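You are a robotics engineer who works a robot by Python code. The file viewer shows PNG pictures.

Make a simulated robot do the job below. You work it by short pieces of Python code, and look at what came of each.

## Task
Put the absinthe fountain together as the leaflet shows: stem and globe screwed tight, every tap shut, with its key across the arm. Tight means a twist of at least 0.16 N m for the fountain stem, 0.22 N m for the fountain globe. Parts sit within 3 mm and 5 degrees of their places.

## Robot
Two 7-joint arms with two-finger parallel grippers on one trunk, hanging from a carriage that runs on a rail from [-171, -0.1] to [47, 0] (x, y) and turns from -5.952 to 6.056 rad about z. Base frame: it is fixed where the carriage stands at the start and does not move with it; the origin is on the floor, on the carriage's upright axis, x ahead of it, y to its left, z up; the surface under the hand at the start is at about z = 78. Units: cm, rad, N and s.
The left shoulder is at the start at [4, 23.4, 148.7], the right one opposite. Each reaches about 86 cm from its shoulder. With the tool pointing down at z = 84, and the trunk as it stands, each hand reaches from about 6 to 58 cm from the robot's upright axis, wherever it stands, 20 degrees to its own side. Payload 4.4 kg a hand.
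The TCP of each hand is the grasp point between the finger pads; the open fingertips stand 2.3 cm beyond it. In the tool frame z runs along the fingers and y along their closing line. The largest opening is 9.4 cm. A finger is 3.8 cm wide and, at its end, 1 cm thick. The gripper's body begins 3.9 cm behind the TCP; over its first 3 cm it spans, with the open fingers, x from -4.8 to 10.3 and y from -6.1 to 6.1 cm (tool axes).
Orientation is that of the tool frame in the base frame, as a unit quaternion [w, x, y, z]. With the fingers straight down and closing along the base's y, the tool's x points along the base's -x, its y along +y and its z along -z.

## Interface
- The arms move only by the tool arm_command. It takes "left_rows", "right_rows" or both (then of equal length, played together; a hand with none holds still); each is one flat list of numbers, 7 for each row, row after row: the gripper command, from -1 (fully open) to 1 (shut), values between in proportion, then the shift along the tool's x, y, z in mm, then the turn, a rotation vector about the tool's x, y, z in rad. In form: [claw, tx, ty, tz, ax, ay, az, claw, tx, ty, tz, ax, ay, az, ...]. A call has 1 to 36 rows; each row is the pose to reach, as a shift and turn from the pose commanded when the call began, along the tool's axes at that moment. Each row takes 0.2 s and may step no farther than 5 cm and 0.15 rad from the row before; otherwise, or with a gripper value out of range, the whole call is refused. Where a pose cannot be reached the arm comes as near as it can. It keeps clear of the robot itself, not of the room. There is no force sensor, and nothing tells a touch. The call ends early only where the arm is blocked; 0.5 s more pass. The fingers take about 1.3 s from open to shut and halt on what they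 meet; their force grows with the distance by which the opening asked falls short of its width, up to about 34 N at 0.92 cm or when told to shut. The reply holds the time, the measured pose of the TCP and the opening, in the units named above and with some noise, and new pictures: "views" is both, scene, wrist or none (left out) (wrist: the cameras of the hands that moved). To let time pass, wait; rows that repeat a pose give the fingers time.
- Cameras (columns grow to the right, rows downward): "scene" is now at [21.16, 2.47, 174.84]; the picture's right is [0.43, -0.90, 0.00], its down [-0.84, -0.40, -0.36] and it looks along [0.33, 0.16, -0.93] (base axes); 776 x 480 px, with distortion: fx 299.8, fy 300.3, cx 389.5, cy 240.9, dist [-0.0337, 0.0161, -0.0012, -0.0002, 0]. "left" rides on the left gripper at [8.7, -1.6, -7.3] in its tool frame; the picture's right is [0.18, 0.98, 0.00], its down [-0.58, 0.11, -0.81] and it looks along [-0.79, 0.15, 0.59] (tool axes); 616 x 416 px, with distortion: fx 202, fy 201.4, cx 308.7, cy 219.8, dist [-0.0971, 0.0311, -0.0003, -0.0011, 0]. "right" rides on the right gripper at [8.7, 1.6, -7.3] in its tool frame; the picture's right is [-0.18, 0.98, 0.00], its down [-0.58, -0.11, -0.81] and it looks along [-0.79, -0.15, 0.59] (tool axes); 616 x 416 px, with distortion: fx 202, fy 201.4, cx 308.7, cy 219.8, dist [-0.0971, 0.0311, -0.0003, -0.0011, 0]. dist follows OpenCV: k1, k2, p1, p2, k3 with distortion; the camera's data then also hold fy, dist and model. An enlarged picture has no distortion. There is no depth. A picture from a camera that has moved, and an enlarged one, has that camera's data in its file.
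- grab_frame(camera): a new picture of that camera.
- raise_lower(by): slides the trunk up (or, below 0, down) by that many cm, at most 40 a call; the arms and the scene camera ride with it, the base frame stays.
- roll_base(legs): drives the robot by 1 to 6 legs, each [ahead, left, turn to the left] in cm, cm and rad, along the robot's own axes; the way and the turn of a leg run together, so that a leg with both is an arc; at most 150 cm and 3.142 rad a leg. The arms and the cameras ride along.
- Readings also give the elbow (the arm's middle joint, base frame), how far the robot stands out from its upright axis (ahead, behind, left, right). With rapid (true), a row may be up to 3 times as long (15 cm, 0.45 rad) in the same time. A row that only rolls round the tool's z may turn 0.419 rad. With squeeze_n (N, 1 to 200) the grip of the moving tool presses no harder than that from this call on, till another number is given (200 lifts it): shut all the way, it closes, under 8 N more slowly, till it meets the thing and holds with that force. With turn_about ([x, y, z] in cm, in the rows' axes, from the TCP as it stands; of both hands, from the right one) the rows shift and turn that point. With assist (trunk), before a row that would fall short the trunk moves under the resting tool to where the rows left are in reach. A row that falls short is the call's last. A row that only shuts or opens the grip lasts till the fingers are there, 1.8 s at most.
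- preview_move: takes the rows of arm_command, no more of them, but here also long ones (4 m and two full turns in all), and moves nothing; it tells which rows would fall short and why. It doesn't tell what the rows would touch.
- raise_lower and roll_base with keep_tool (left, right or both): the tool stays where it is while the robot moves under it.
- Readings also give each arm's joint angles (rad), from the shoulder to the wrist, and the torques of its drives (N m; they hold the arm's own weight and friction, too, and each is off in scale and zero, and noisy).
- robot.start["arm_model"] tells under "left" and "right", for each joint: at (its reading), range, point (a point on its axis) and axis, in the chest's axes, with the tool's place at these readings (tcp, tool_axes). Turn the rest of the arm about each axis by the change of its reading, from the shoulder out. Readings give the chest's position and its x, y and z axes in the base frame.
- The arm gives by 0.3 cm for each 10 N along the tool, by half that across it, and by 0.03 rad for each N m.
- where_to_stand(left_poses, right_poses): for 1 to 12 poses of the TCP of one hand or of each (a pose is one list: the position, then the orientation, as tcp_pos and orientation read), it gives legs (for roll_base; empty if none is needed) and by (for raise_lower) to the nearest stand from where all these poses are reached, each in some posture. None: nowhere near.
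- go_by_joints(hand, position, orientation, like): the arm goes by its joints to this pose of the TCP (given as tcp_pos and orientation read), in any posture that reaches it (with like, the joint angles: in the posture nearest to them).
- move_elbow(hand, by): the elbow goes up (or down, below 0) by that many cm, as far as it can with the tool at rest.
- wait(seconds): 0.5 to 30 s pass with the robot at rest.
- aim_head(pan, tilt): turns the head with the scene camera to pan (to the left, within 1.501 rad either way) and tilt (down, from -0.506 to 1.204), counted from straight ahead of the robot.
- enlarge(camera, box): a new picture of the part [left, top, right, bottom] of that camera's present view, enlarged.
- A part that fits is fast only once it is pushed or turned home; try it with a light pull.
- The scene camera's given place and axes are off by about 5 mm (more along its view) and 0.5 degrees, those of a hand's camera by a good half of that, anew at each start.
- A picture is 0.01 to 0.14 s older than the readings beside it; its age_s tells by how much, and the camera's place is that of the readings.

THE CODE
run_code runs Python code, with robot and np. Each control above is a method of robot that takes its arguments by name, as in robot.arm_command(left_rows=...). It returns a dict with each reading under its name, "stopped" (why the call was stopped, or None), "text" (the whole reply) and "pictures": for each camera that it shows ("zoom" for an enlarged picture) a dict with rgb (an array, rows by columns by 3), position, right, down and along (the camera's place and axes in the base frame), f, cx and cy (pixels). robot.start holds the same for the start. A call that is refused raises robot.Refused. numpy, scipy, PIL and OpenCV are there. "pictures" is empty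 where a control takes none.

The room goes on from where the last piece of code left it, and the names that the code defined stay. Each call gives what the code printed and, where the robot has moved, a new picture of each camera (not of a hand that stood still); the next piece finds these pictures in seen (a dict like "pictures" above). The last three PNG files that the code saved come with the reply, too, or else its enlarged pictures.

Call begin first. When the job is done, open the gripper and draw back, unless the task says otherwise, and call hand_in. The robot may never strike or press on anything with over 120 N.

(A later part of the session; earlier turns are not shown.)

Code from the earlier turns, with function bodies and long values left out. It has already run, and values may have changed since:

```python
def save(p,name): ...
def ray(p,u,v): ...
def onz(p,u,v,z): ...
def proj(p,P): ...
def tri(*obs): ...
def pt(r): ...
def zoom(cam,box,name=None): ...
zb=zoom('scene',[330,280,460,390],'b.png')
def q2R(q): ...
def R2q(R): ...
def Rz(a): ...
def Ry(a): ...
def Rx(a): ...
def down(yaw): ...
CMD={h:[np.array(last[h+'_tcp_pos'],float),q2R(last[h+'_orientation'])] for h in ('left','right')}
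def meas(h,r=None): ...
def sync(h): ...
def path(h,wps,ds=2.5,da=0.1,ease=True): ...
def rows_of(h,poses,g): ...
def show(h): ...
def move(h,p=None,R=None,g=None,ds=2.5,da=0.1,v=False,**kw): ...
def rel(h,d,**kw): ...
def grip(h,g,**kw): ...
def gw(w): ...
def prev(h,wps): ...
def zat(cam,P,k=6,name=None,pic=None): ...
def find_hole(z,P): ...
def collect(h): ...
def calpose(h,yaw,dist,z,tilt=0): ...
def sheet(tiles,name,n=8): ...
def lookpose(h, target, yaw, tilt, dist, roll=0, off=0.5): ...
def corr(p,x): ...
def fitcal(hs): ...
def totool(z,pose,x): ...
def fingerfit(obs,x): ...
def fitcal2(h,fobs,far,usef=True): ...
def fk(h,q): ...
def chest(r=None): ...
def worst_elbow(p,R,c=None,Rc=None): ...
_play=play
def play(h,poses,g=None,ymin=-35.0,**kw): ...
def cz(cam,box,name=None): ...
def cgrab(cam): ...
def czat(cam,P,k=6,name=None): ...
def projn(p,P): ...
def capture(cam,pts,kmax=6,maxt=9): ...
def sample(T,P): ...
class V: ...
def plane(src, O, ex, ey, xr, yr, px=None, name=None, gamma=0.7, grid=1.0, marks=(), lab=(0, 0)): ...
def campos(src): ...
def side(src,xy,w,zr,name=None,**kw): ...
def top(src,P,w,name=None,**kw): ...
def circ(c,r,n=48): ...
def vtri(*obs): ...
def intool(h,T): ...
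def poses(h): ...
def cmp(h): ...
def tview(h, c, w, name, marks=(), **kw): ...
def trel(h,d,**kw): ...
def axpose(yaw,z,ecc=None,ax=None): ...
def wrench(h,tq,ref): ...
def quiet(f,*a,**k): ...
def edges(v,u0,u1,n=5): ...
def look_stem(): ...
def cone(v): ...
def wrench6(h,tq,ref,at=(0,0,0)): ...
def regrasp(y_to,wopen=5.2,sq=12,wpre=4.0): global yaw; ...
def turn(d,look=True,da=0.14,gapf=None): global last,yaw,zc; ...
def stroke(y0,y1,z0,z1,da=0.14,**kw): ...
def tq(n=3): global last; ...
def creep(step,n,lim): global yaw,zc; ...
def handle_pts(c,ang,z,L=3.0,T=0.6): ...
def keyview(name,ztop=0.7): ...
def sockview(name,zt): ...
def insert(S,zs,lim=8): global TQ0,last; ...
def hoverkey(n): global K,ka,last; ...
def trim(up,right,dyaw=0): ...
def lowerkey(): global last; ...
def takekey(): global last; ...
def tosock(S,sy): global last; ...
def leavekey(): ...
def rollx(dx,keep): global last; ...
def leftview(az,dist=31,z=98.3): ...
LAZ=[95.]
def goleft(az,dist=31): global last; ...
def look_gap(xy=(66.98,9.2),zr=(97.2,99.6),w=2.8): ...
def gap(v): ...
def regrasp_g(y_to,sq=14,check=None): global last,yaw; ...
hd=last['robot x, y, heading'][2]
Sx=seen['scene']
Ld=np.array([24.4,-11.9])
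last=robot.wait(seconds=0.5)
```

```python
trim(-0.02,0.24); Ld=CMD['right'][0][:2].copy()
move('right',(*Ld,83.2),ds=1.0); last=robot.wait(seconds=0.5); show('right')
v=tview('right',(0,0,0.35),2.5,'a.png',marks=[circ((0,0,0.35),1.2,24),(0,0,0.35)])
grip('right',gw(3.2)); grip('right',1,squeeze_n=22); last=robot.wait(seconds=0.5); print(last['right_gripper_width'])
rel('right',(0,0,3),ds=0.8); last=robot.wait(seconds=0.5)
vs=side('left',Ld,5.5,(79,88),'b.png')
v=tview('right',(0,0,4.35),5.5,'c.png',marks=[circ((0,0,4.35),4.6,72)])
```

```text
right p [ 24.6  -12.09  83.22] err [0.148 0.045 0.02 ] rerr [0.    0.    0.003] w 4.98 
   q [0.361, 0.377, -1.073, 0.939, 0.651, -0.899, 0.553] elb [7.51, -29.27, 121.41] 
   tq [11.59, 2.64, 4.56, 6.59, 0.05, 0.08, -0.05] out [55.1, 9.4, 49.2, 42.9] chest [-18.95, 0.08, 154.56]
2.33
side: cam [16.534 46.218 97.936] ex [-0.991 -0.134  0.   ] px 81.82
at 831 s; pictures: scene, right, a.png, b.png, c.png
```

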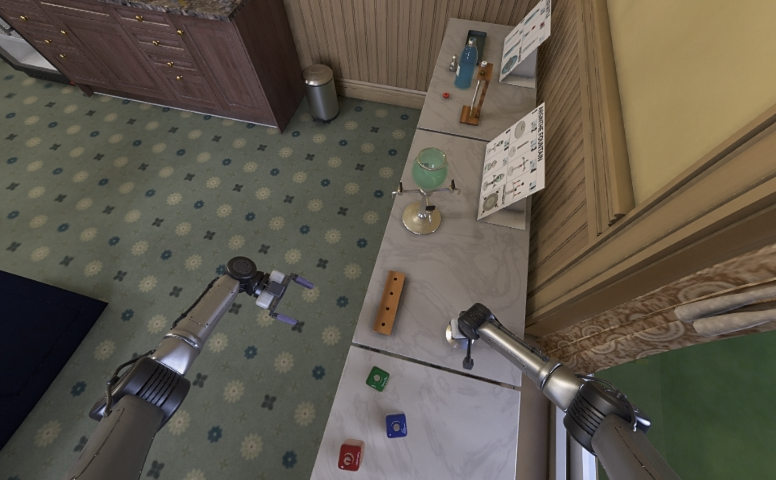

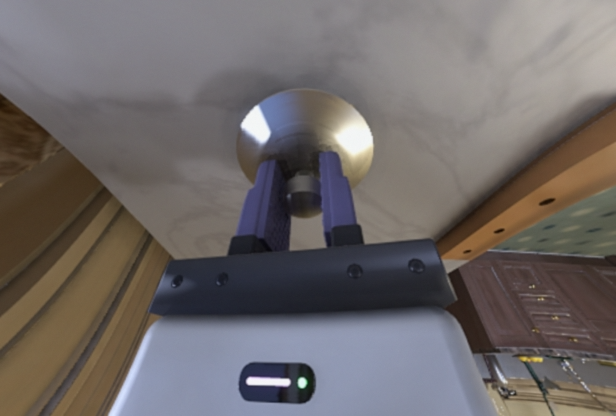

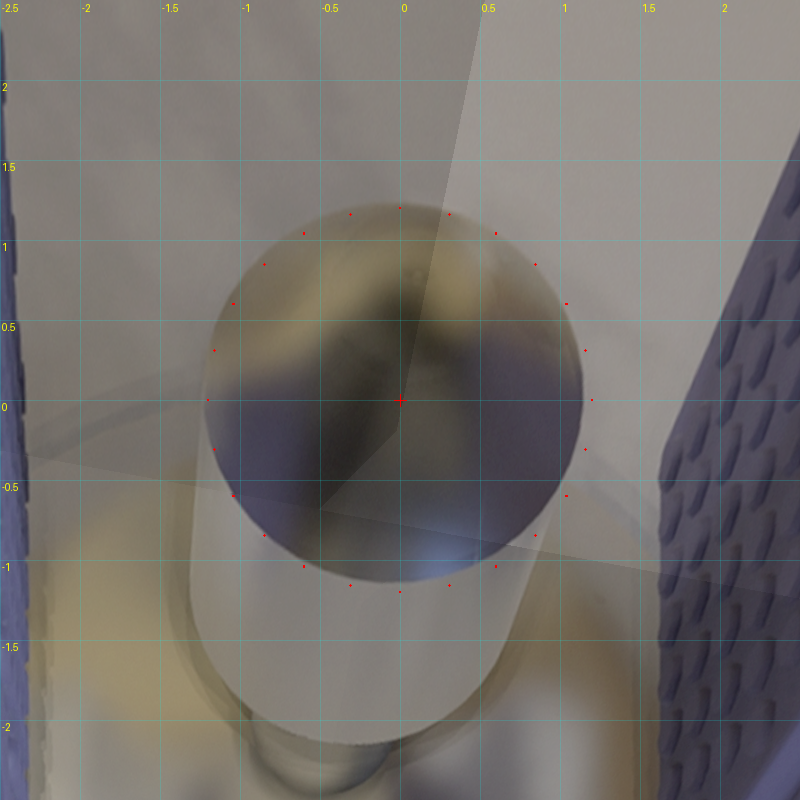

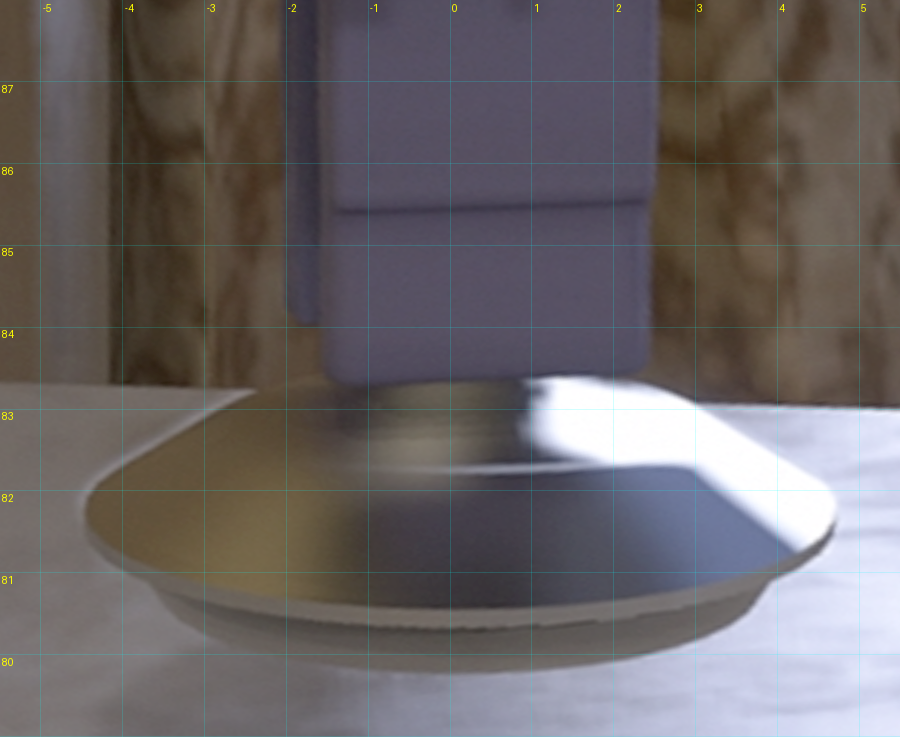

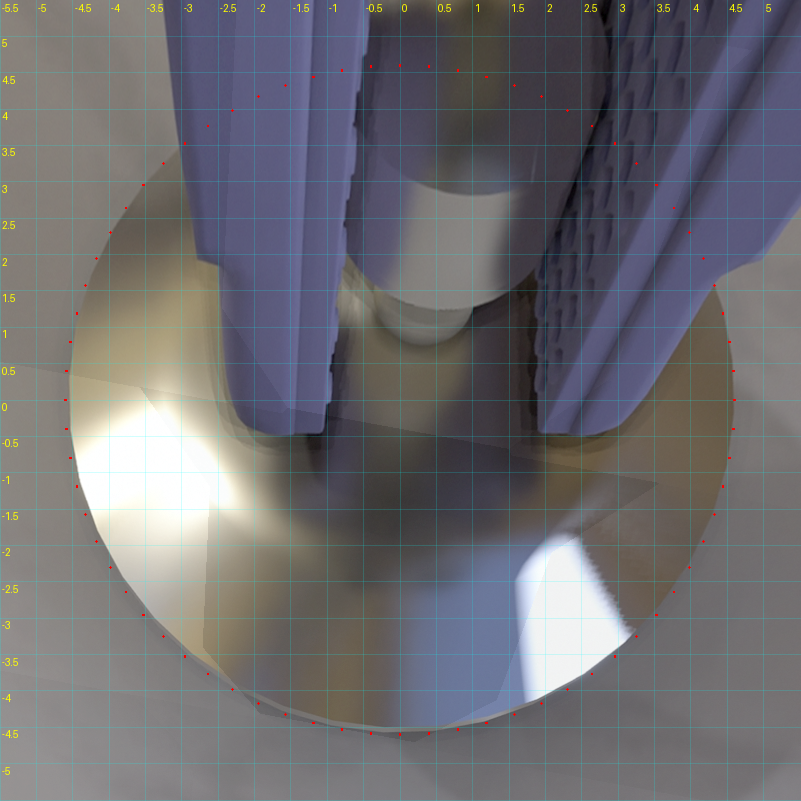

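```python
move('right',(24.5,-3,93),ds=1.8); move('right',(26,7,108),ds=2); move('right',(29,9.2,123),ds=2,v=True)
hd=last['robot x, y, heading'][2]
last=robot.roll_base(legs=[[28*np.cos(hd),-28*np.sin(hd),0]]); print(last['stopped'],last['robot x, y, heading']); sync('left'); sync('right'); show('right')
move('right',(67.0,9.3,123),down(0.3),ds=1.5); rollx(17,'right'); show('right'); show('left')
def leftview(az,dist=31,z=98.3):
    return lookpose('left',(66.9,9.2,z),np.radians(az)+np.pi-0.18,-1.1,dist,off=0.45)
for az in (85,150): p,R=leftview(az,33,113); print(az,p); prev('left',[(p,R)])
```

```text
right p [ 29.08   9.39 123.02] err [0.08 0.19 0.02] rerr [ 0.     0.    -0.005] w 2.33 
   q [0.915, 0.295, -1.131, 1.677, 0.955, -1.812, 1.126] elb [21.87, -21.89, 133.06] 
   tq [19.03, -2.12, 8.46, 6.82, 0.12, 0.03, -0.13] out [55.1, 9.4, 49.3, 39.0] chest [-18.95, 0.08, 154.51]
None [8.56, 0.13, 0.261]
right p [ 56.93   9.44 122.96] err [0. 0. 0.] rerr [0. 0. 0.] w 2.33 
   q [0.913, 0.295, -1.131, 1.677, 0.953, -1.812, 1.126] elb [49.59, -21.94, 132.94] 
   tq [20.01, -2.04, 8.7, 5.97, 0.15, 0.1, -0.16] out [55.1, 9.4, 49.3, 39.0] chest [8.87, 0.15, 154.55]
None [25.58, -0.16, 0.256]
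right p [ 66.99   9.41 123.12] err [0. 0. 0.] rerr [0. 0. 0.] w 2.33 
   q [0.887, 0.311, -1.21, 1.881, 0.969, -1.847, 1.325] elb [66.14, -22.59, 132.36] 
   tq [18.1, -3.11, 8.0, 6.35, 0.09, 0.05, -0.07] out [55.1, 9.4, 49.4, 38.9] chest [25.87, 0.04, 154.6]
left p [ 62.3   35.91 102.45] err [0. 0. 0.] rerr [0. 0. 0.] w 9.37 
   q [0.476, 0.553, -0.757, 0.918, 1.897, -1.511, -2.065] elb [35.82, 45.39, 126.26] 
   tq [13.91, 7.67, 5.62, 4.2, 0.82, -0.47, 0.0] out [55.1, 9.4, 49.4, 38.9] chest [25.87, 0.04, 154.6]
85 [ 71.584  31.148 117.167]
every row is in reach
150 [ 48.988  22.721 117.167]
every row is in reach
at 847 s; pictures: scene, right, left
```

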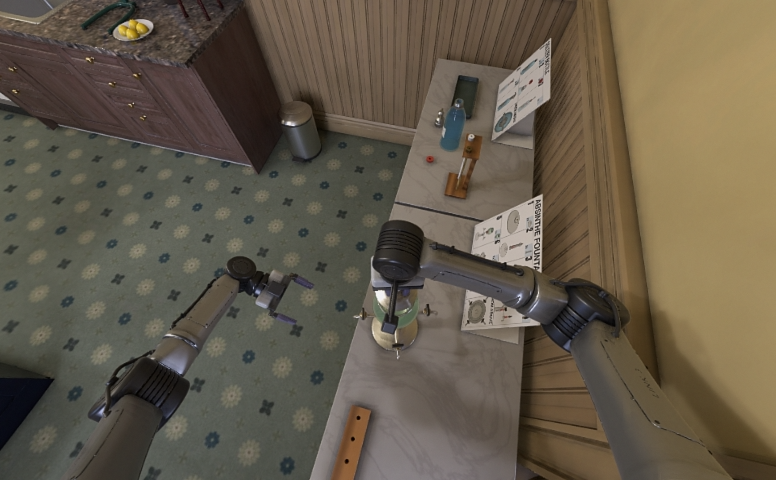

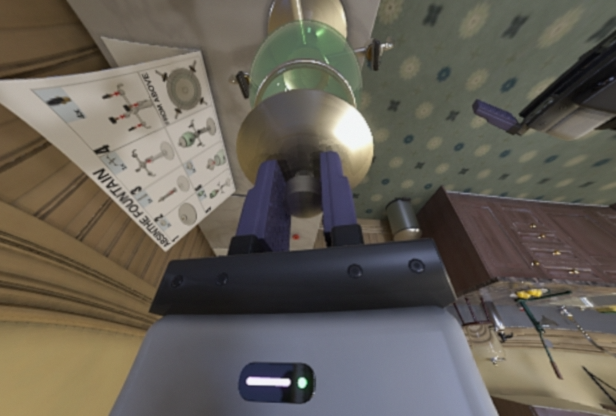

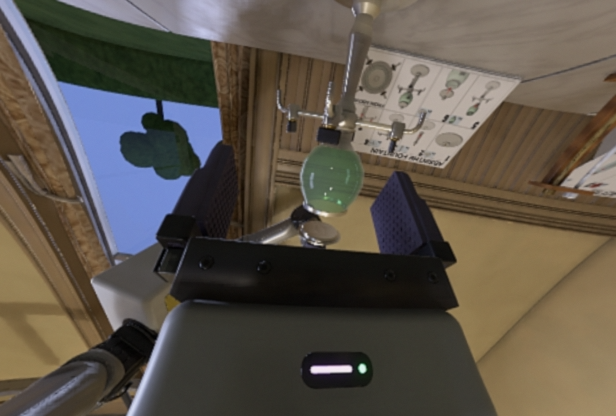

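```python
move('left',*leftview(100,34,113)); move('right',(67.0,9.3,119.3),down(0.3),ds=1); last=robot.wait(seconds=0.5); show('right')
va=side('left',(66.98,9.2),5.5,(111,117),'a.png',grid=0.5)
v=tview('right',(0,0,6.5),5.5,'b.png',marks=[circ((0,0,6.5),4.38,72)])
```

```text
right p [ 67.04   9.09 119.48] err [ 0.04 -0.21  0.18] rerr [-0.002 -0.    -0.005] w 2.33 
   q [0.887, 0.332, -1.299, 1.833, 0.948, -1.737, 1.318] elb [65.86, -23.29, 131.93] 
   tq [17.67, -2.88, 7.78, 7.13, 0.09, 0.17, -0.11] out [55.6, 9.4, 54.4, 39.4] chest [25.86, -0.06, 154.43]
side: cam [ 63.778  42.849 112.815] ex [-0.996 -0.095  0.   ] px 81.82
at 851 s; pictures: scene, right, left, a.png, b.png
```

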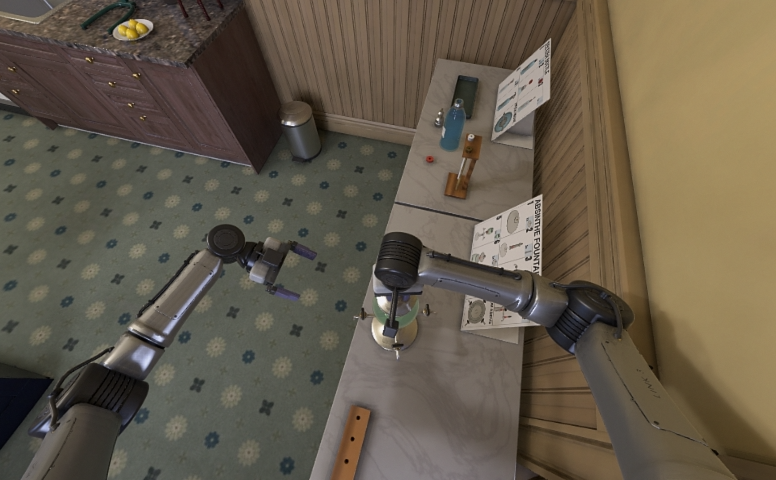

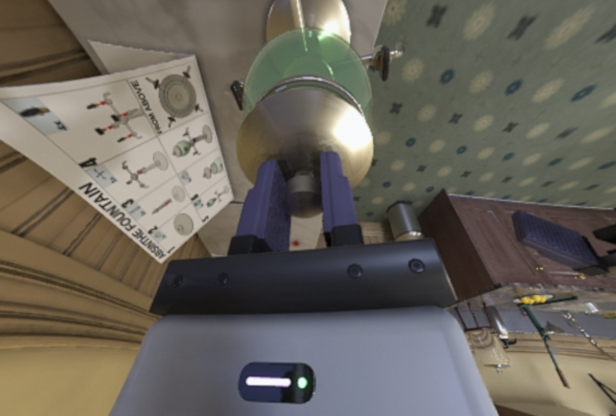

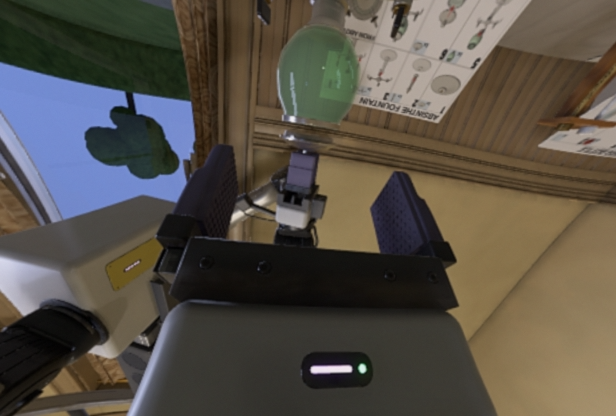

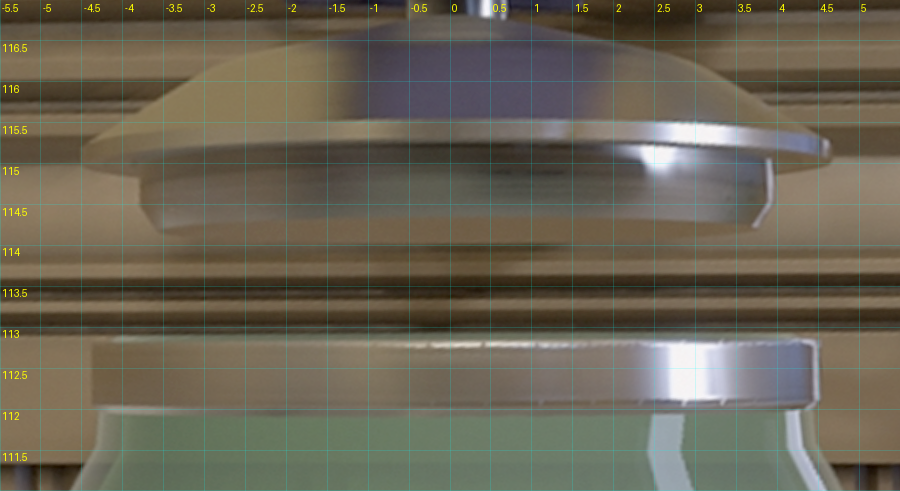

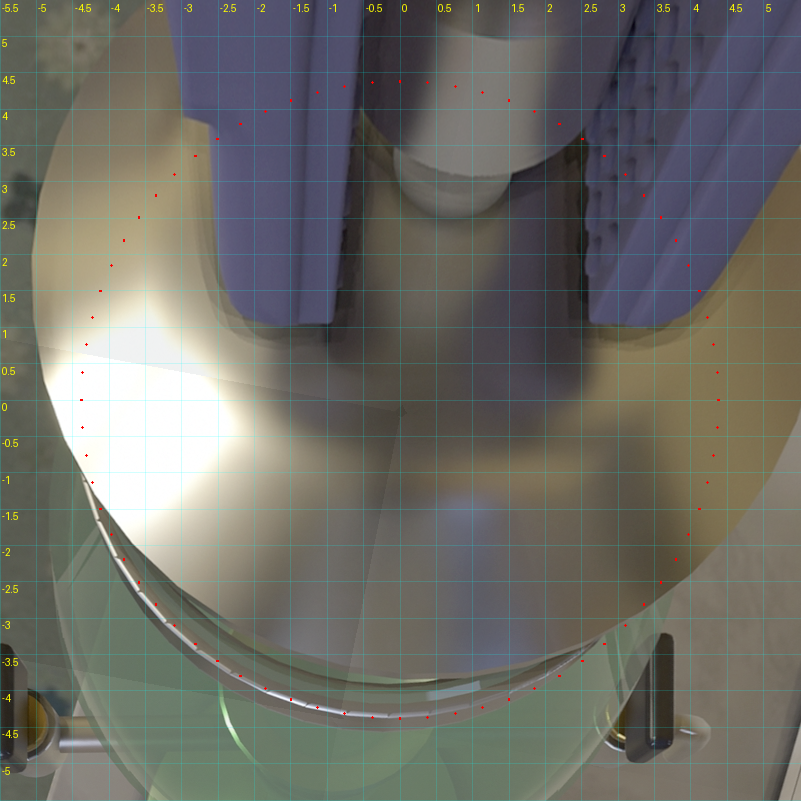

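```python
trim(0.02,-0.13); S=CMD['right'][0][:2].copy()
insert(S,[118.3,117.8,117.45,117.2,117.05],lim=4)
va=side('left',(66.98,9.2),5.5,(111,117),'a.png',grid=0.5)
```

```text
117.8 [ 0.049 -0.04   0.01 ] [17.69, -2.39, 8.45, 6.61, 0.06, 0.2, -0.11] [-0.104 -0.279 -0.184]
117.45 [-0.241 -0.09   0.03 ] [17.47, -2.3, 8.46, 6.85, 0.1, 0.16, -0.15] [ 0.141 -0.068 -0.427]
117.2 [-0.191 -0.12  -0.02 ] [17.49, -2.77, 8.24, 6.46, 0.09, 0.12, -0.12] [0.086 0.029 0.093]
117.05 [-0.181 -0.11   0.12 ] [15.86, -2.35, 7.3, 5.91, 0.01, 0.2, -0.09] [-0.191 -0.395  3.952]
side: cam [ 63.798  42.849 112.805] ex [-0.996 -0.094  0.   ] px 81.82
at 858 s; pictures: scene, right, a.png
```

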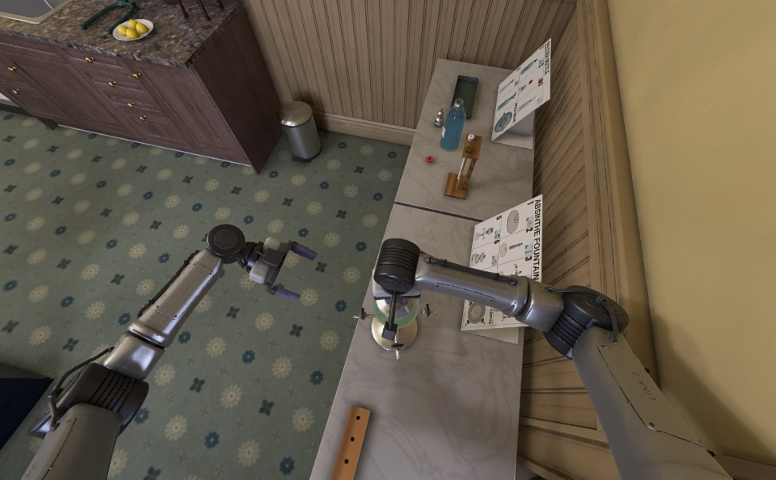

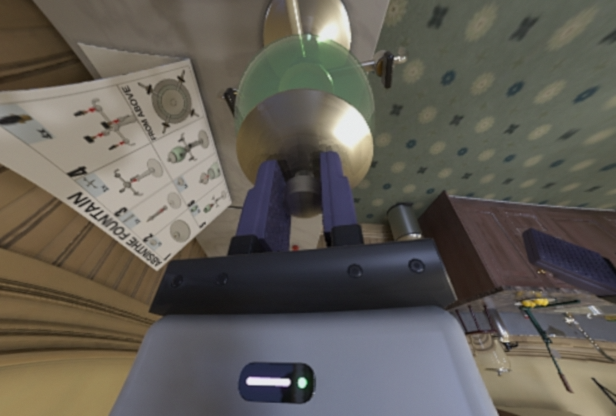

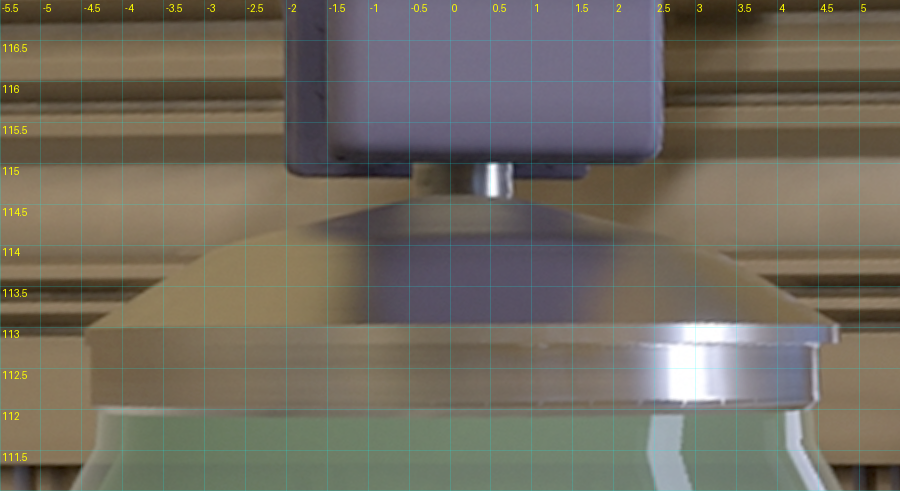

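```python
rel('right',(0,0,0.08)); grip('right',gw(3.2)); grip('right',gw(6)); rel('right',(0,0,3),ds=0.8); rel('right',(0,0,3),g=-1)
move('right',(66,-3,126),ymin=-36,v=True) if worst_elbow(np.array([66,-3,126.]),down(0.3))>-36 else move('right',(78,2,126),v=True)
va=side('left',(66.98,9.2),5.5,(111,118),'a.png',grid=0.5)
move('left',*leftview(95,36,100)); last=robot.wait(seconds=0.5)
vb=side('left',(66.98,9.2),14,(77,119),'b.png',px=22)
vt=top('scene',(66.98,9.2,99.9),13,'c.png')
```

```text
right p [ 65.73  -1.92 126.08] err [-0.27  1.08  0.08] rerr [0.014 0.004 0.013] w 9.41 
   q [0.951, 0.665, -1.253, 2.201, 1.131, -1.766, 1.36] elb [66.19, -35.18, 136.71] 
   tq [20.84, 26.67, 10.39, 4.48, 0.2, 0.09, -0.16] out [55.7, 9.4, 55.1, 51.0] chest [25.75, 0.5, 154.35]
side: cam [ 63.689  43.648 113.094] ex [-0.995 -0.095  0.   ] px 81.82
STOPPED stopped in row 7 (right hand): the arm was blocked; the commanded pose is now the measured one
time: 867.5
left_tcp_pos: [66.9, 33.85, 107.82]
left_orientation: [0.359, 0.621, 0.581, -0.385]
left_gripper_width: 9.37
left_joint angles: [0.538, 0.538, -0.723, 1.023, 1.88, -1.515, -1.89]
left_joint torques: [15.36, 6.64, 6.14, 5.0, 0.84, -0.24, -0.01]
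left_elbow: [37.64, 45.2, 127.08]
right_tcp_pos: [65.6, -1.17, 125.99]
right_orientation: [-0.001, -0.158, 0.987, 0.002]
right_gripper_width: 9.41
right_joint angles: [0.956, 0.618, -1.264, 2.176, 1.122, -1.778, 1.374]
right_joint torques: [15.98, 1.19, 8.12, 4.77, 0.15, 0.09, -0.12]
right_elbow: [66.84, -33.62, 136.62]
left joints allow a turn about the tool's z of: [1.047, -5.061]
trunk travel left (down, up): [-68.2, 8.8]
robot x, y, heading: [25.6, -0.17, 0.256]
stands out: [58.4, 9.4, 48.8, 50.1]
chest position: [25.85, -0.06, 154.53]
chest axes: [[0.9668, 0.2556, 0.0], [-0.2556, 0.9668, -0.0001], [0.0, 0.0001, 1.0]]
head pan, tilt: [0.0, 1.098]
stopped in row 7 (right hand): the arm was blocked; the commanded pose is now the measured one
Traceback (most recent call last):
  File "code104", line 4, in <module>
    move('left',*leftview(95,36,100)); last=robot.wait(seconds=0.5)
    ~~~~^^^^^^^^^^^^^^^^^^^^^^^^^^^^^
  File "code8", line 43, in move
    play(h,path(h,[(p,R)],ds,da),g,**kw)
    ~~~~^^^^^^^^^^^^^^^^^^^^^^^^^^^^^^^^
  File "code19", line 6, in play
    return _play(h,poses,g,**kw)
  File "code8", line 40, in play
    print('STOPPED',last['stopped']); print(last['text']); sync(h); raise RuntimeError('stopped')
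                                                                    ^^^^^^^^^^^^^^^^^^^^^^^^^^^^^
RuntimeError: stopped
at 867 s; pictures: scene, right, left, a.png
```

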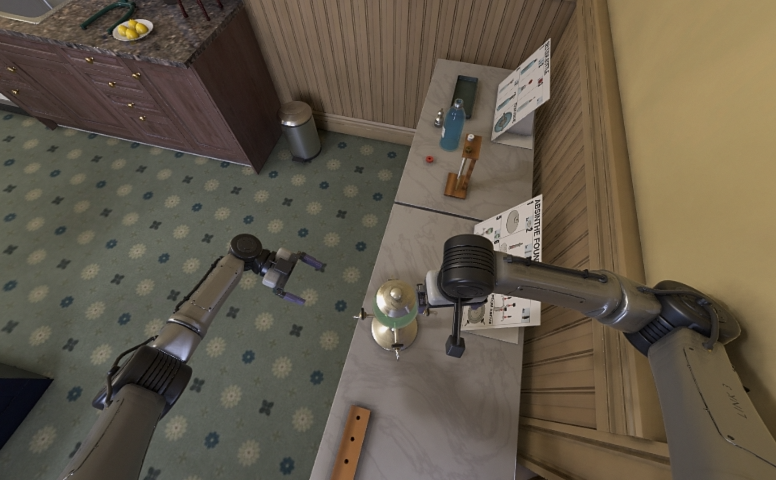

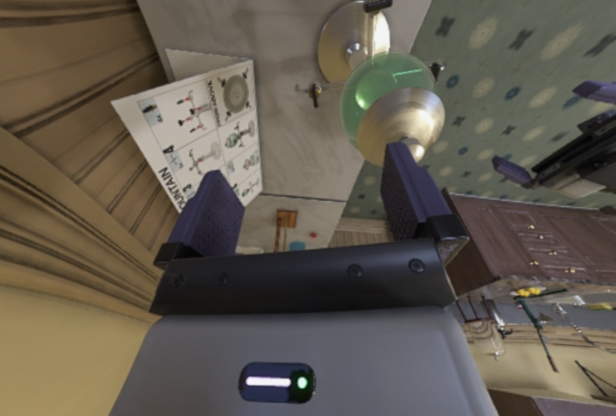

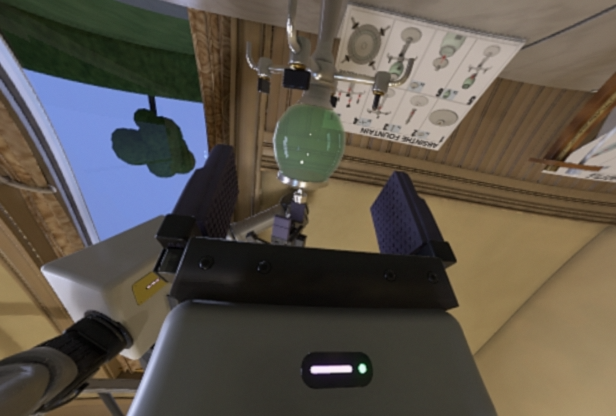

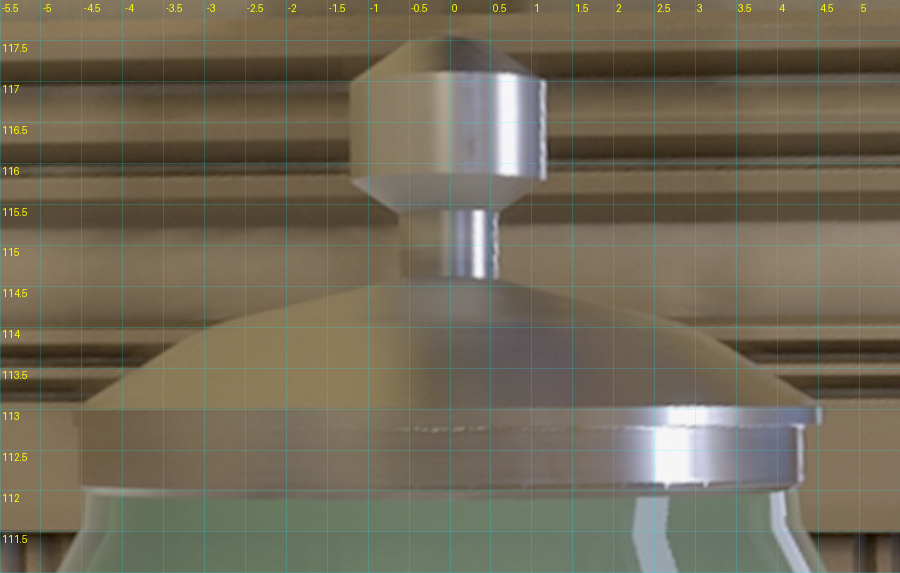

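```python
sync('right'); sync('left')
_play('right',path('right',[((65.5,3,126.5),None)],ds=1.0)); show('right')
move('right',(64,10,126.5),down(0.3),ds=1.5,v=True)
_play2=play
def play(h,poses,g=None,ymin=-31.0,**kw): return _play2(h,poses,g,ymin=ymin,**kw)
move('left',*leftview(95,36,100)); last=robot.wait(seconds=0.5); show('right')
vb=side('left',(66.98,9.2),14,(77,119),'b.png',px=22)
```

```text
right p [ 65.38   2.93 126.49] err [-0.12 -0.07 -0.01] rerr [0. 0. 0.] w 9.41 
   q [1.035, 0.513, -1.33, 2.105, 1.148, -1.763, 1.435] elb [68.44, -29.11, 137.68] 
   tq [16.77, -0.3, 8.32, 5.5, -0.02, 0.07, -0.08] out [58.4, 9.4, 48.9, 46.1] chest [25.82, -0.06, 154.5]
right p [ 63.94   9.97 126.55] err [-0.06 -0.03  0.05] rerr [-0.     0.002 -0.001] w 9.41 
   q [1.093, 0.321, -1.403, 1.972, 1.155, -1.745, 1.534] elb [69.45, -21.93, 138.33] 
   tq [17.38, -2.02, 8.61, 5.5, -0.05, 0.18, -0.08] out [58.4, 9.4, 48.8, 38.6] chest [25.85, -0.11, 154.5]
right p [ 63.94   9.95 126.54] err [-0.06 -0.05  0.04] rerr [-0.     0.002 -0.001] w 9.41 
   q [1.093, 0.323, -1.401, 1.974, 1.155, -1.745, 1.534] elb [69.77, -22.2, 138.11] 
   tq [17.78, -2.22, 9.09, 5.3, 0.1, 0.17, -0.13] out [60.1, 9.4, 45.5, 38.6] chest [25.85, -0.11, 154.5]
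side: cam [66.634 45.048 99.897] ex [-1.   -0.01  0.  ] px 22
at 872 s; pictures: scene, right, left, b.png
```

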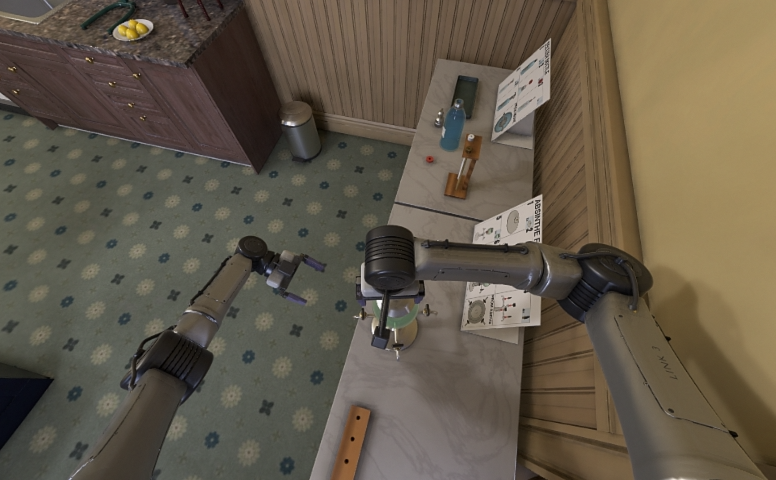

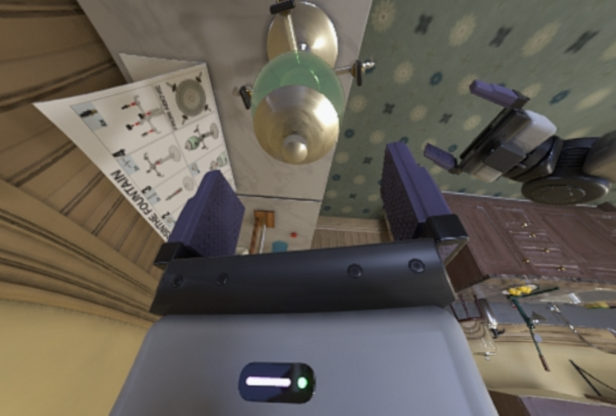

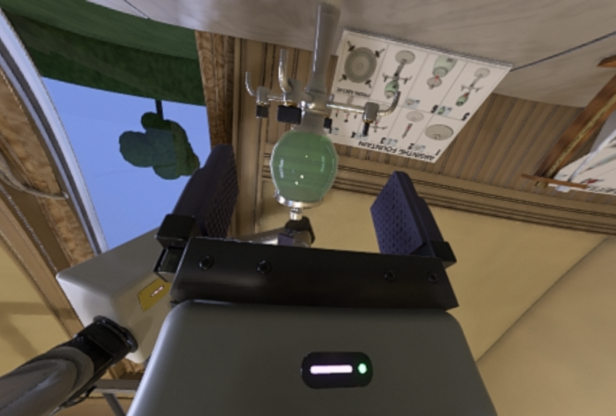

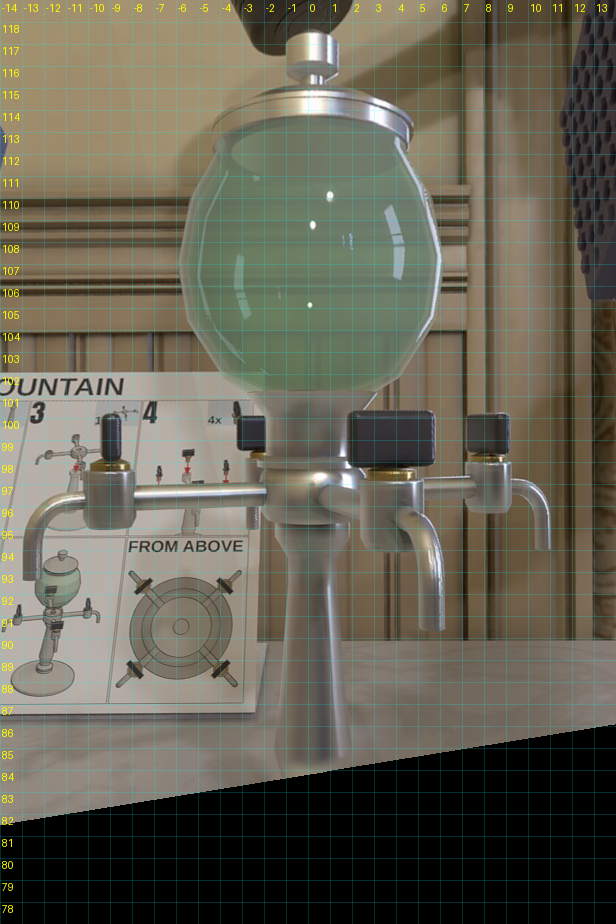

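```python
vr=top('right',(66.98,9.2,99.9),13,'a.png')
move('left',(58,42,106))
prev('right',[((74,20,126),down(0.6))]); move('right',(72,22,126),down(0.9),v=True); last=robot.wait(seconds=0.5)
vt=top('scene',(66.98,9.2,99.9),13,'c.png')
vr2=top('right',(66.98,9.2,99.9),13,'b.png')
```

```text
top: cam [ 55.379   9.197 133.552] px 30.77
every row is in reach
right p [ 71.93  22.15 125.94] err [-0.07  0.15 -0.06] rerr [ 0.002 -0.004  0.004] w 9.41 
   q [1.23, 0.03, -1.463, 1.381, 1.215, -1.595, 0.686] elb [69.54, -10.4, 142.48] 
   tq [21.17, -3.77, 8.97, 4.23, 0.16, 0.04, -0.13] out [55.5, 9.4, 54.6, 29.6] chest [25.84, -0.12, 154.54]
top: cam [ 47.58   5.72 181.36] px 30.77
top: cam [ 65.241  16.526 133.092] px 30.77
at 877 s; pictures: scene, right, left, a.png, c.png, b.png
```

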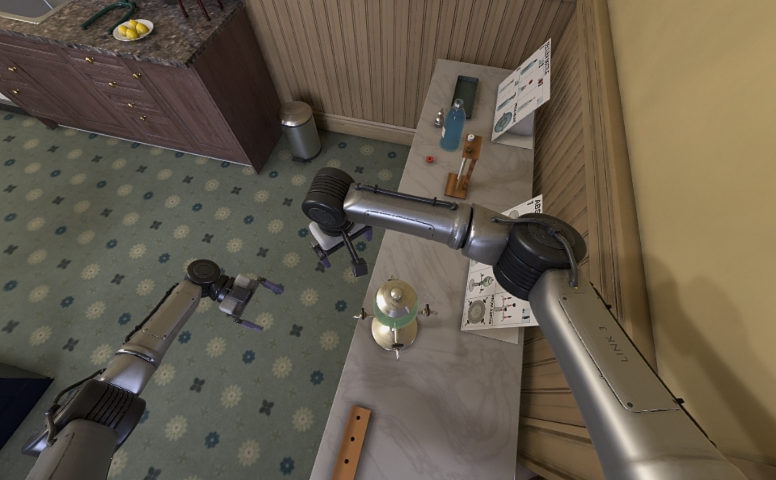

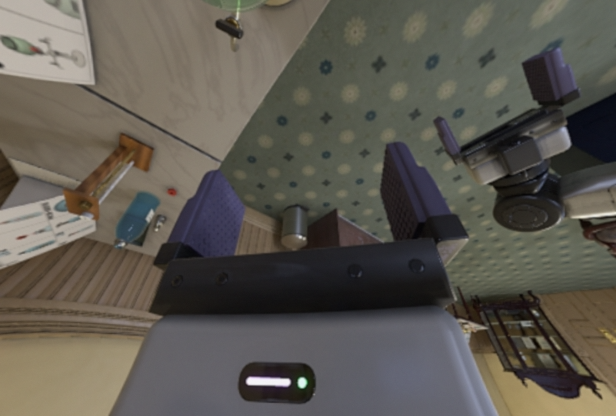

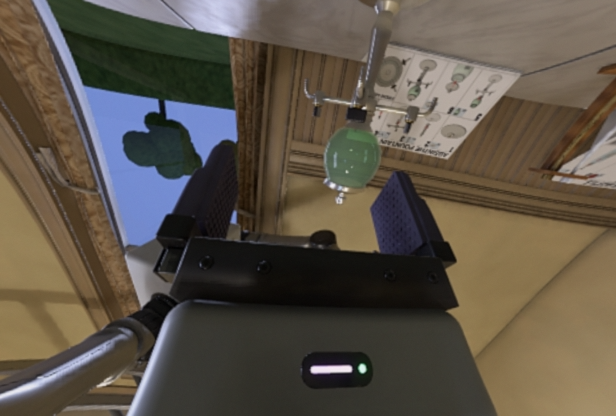

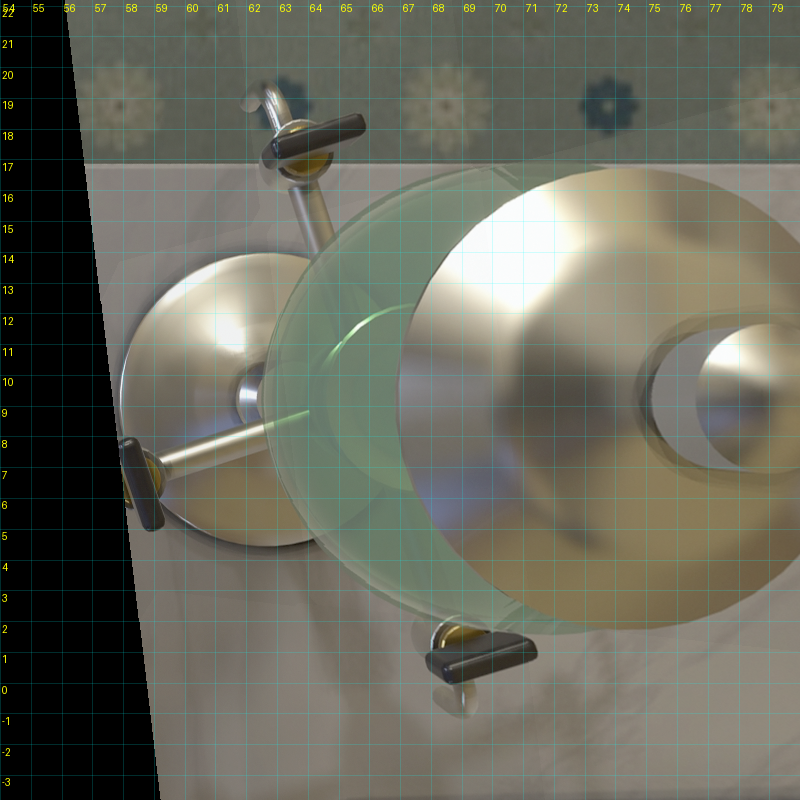

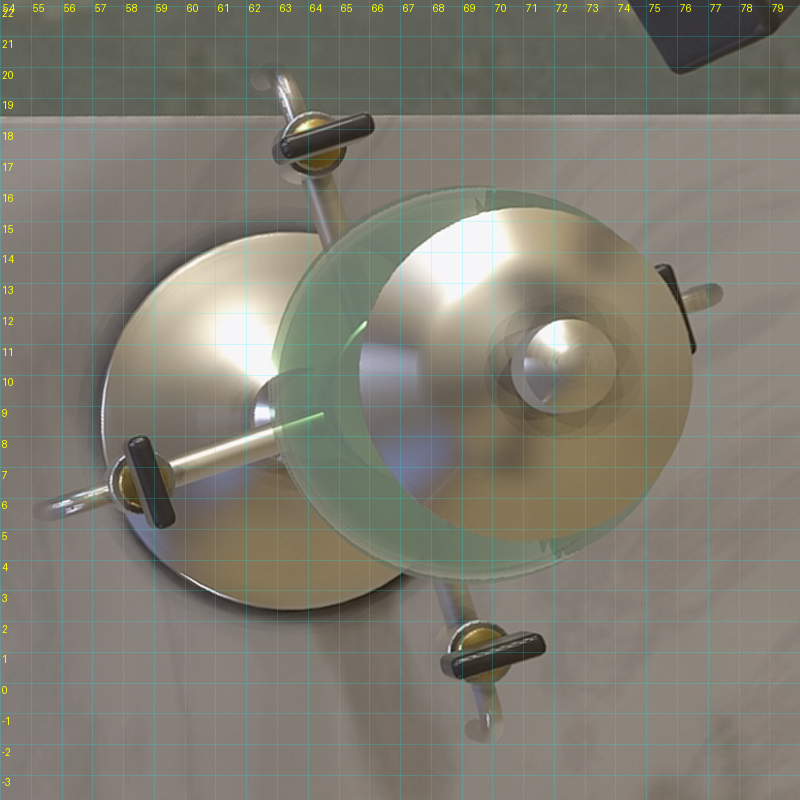

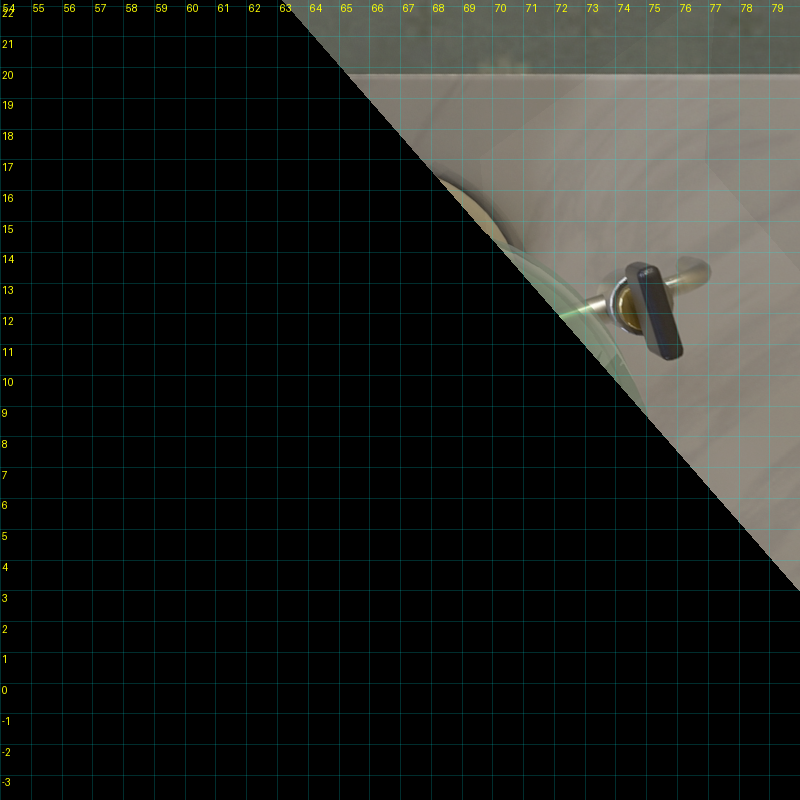

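```python
hd=last['robot x, y, heading'][2]
last=robot.roll_base(legs=[[-25*np.cos(hd),25*np.sin(hd),0]]); print(last['stopped']); sync('left'); sync('right'); last=robot.wait(seconds=3); show('right'); show('left')
z=czat('scene',(67,9.2,97),4.5,'a.png')
vs=side('left',(66.98,9.2),14,(76,119),'b.png',px=22,grid=0)
```

```text
None
right p [ 46.77  22.36 125.93] err [-0.07  0.   -0.07] rerr [-0.003  0.001 -0.   ] w 9.41 
   q [1.23, 0.024, -1.463, 1.375, 1.218, -1.599, 0.686] elb [44.42, -10.08, 142.5] 
   tq [21.46, -3.85, 8.76, 4.75, 0.09, 0.18, -0.11] out [55.5, 9.4, 54.7, 29.5] chest [0.76, -0.01, 154.62]
left p [ 32.83  42.21 106.07] err [-0.05  0.    0.  ] rerr [0. 0. 0.] w 9.37 
   q [0.398, 0.716, -0.672, 1.065, 1.939, -1.588, -2.044] elb [5.95, 49.5, 128.38] 
   tq [12.59, 10.83, 6.26, 3.99, 0.79, -0.45, 0.01] out [55.5, 9.4, 54.7, 29.5] chest [0.76, -0.01, 154.62]
side: cam [ 31.915  52.677 101.806] ex [-0.778 -0.628  0.   ] px 22
at 882 s; pictures: scene, right, left, a.png, b.png
```

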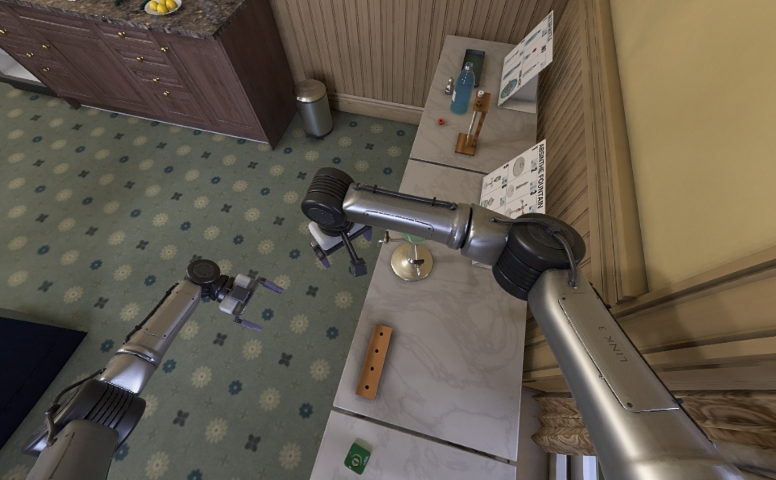

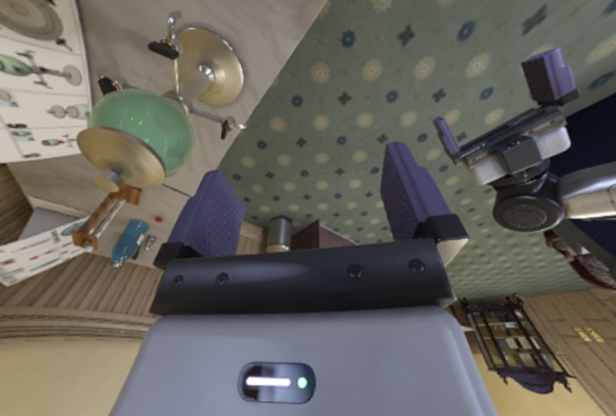

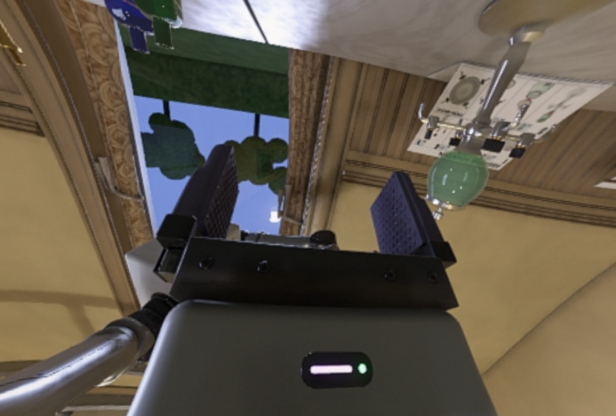

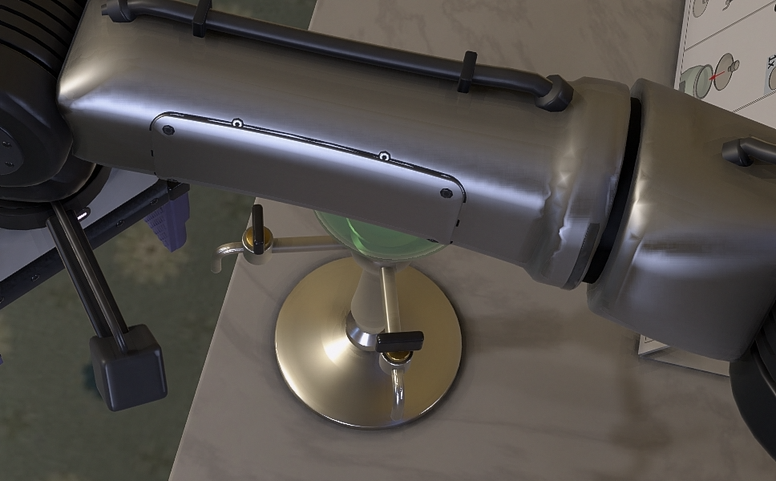

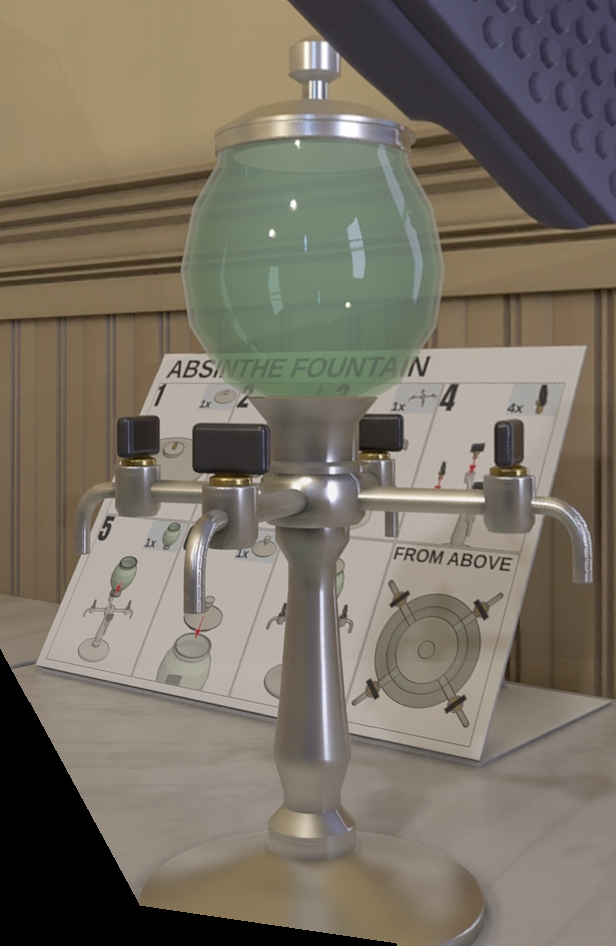

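Request:
hand_in()

```text
Handed in.
```

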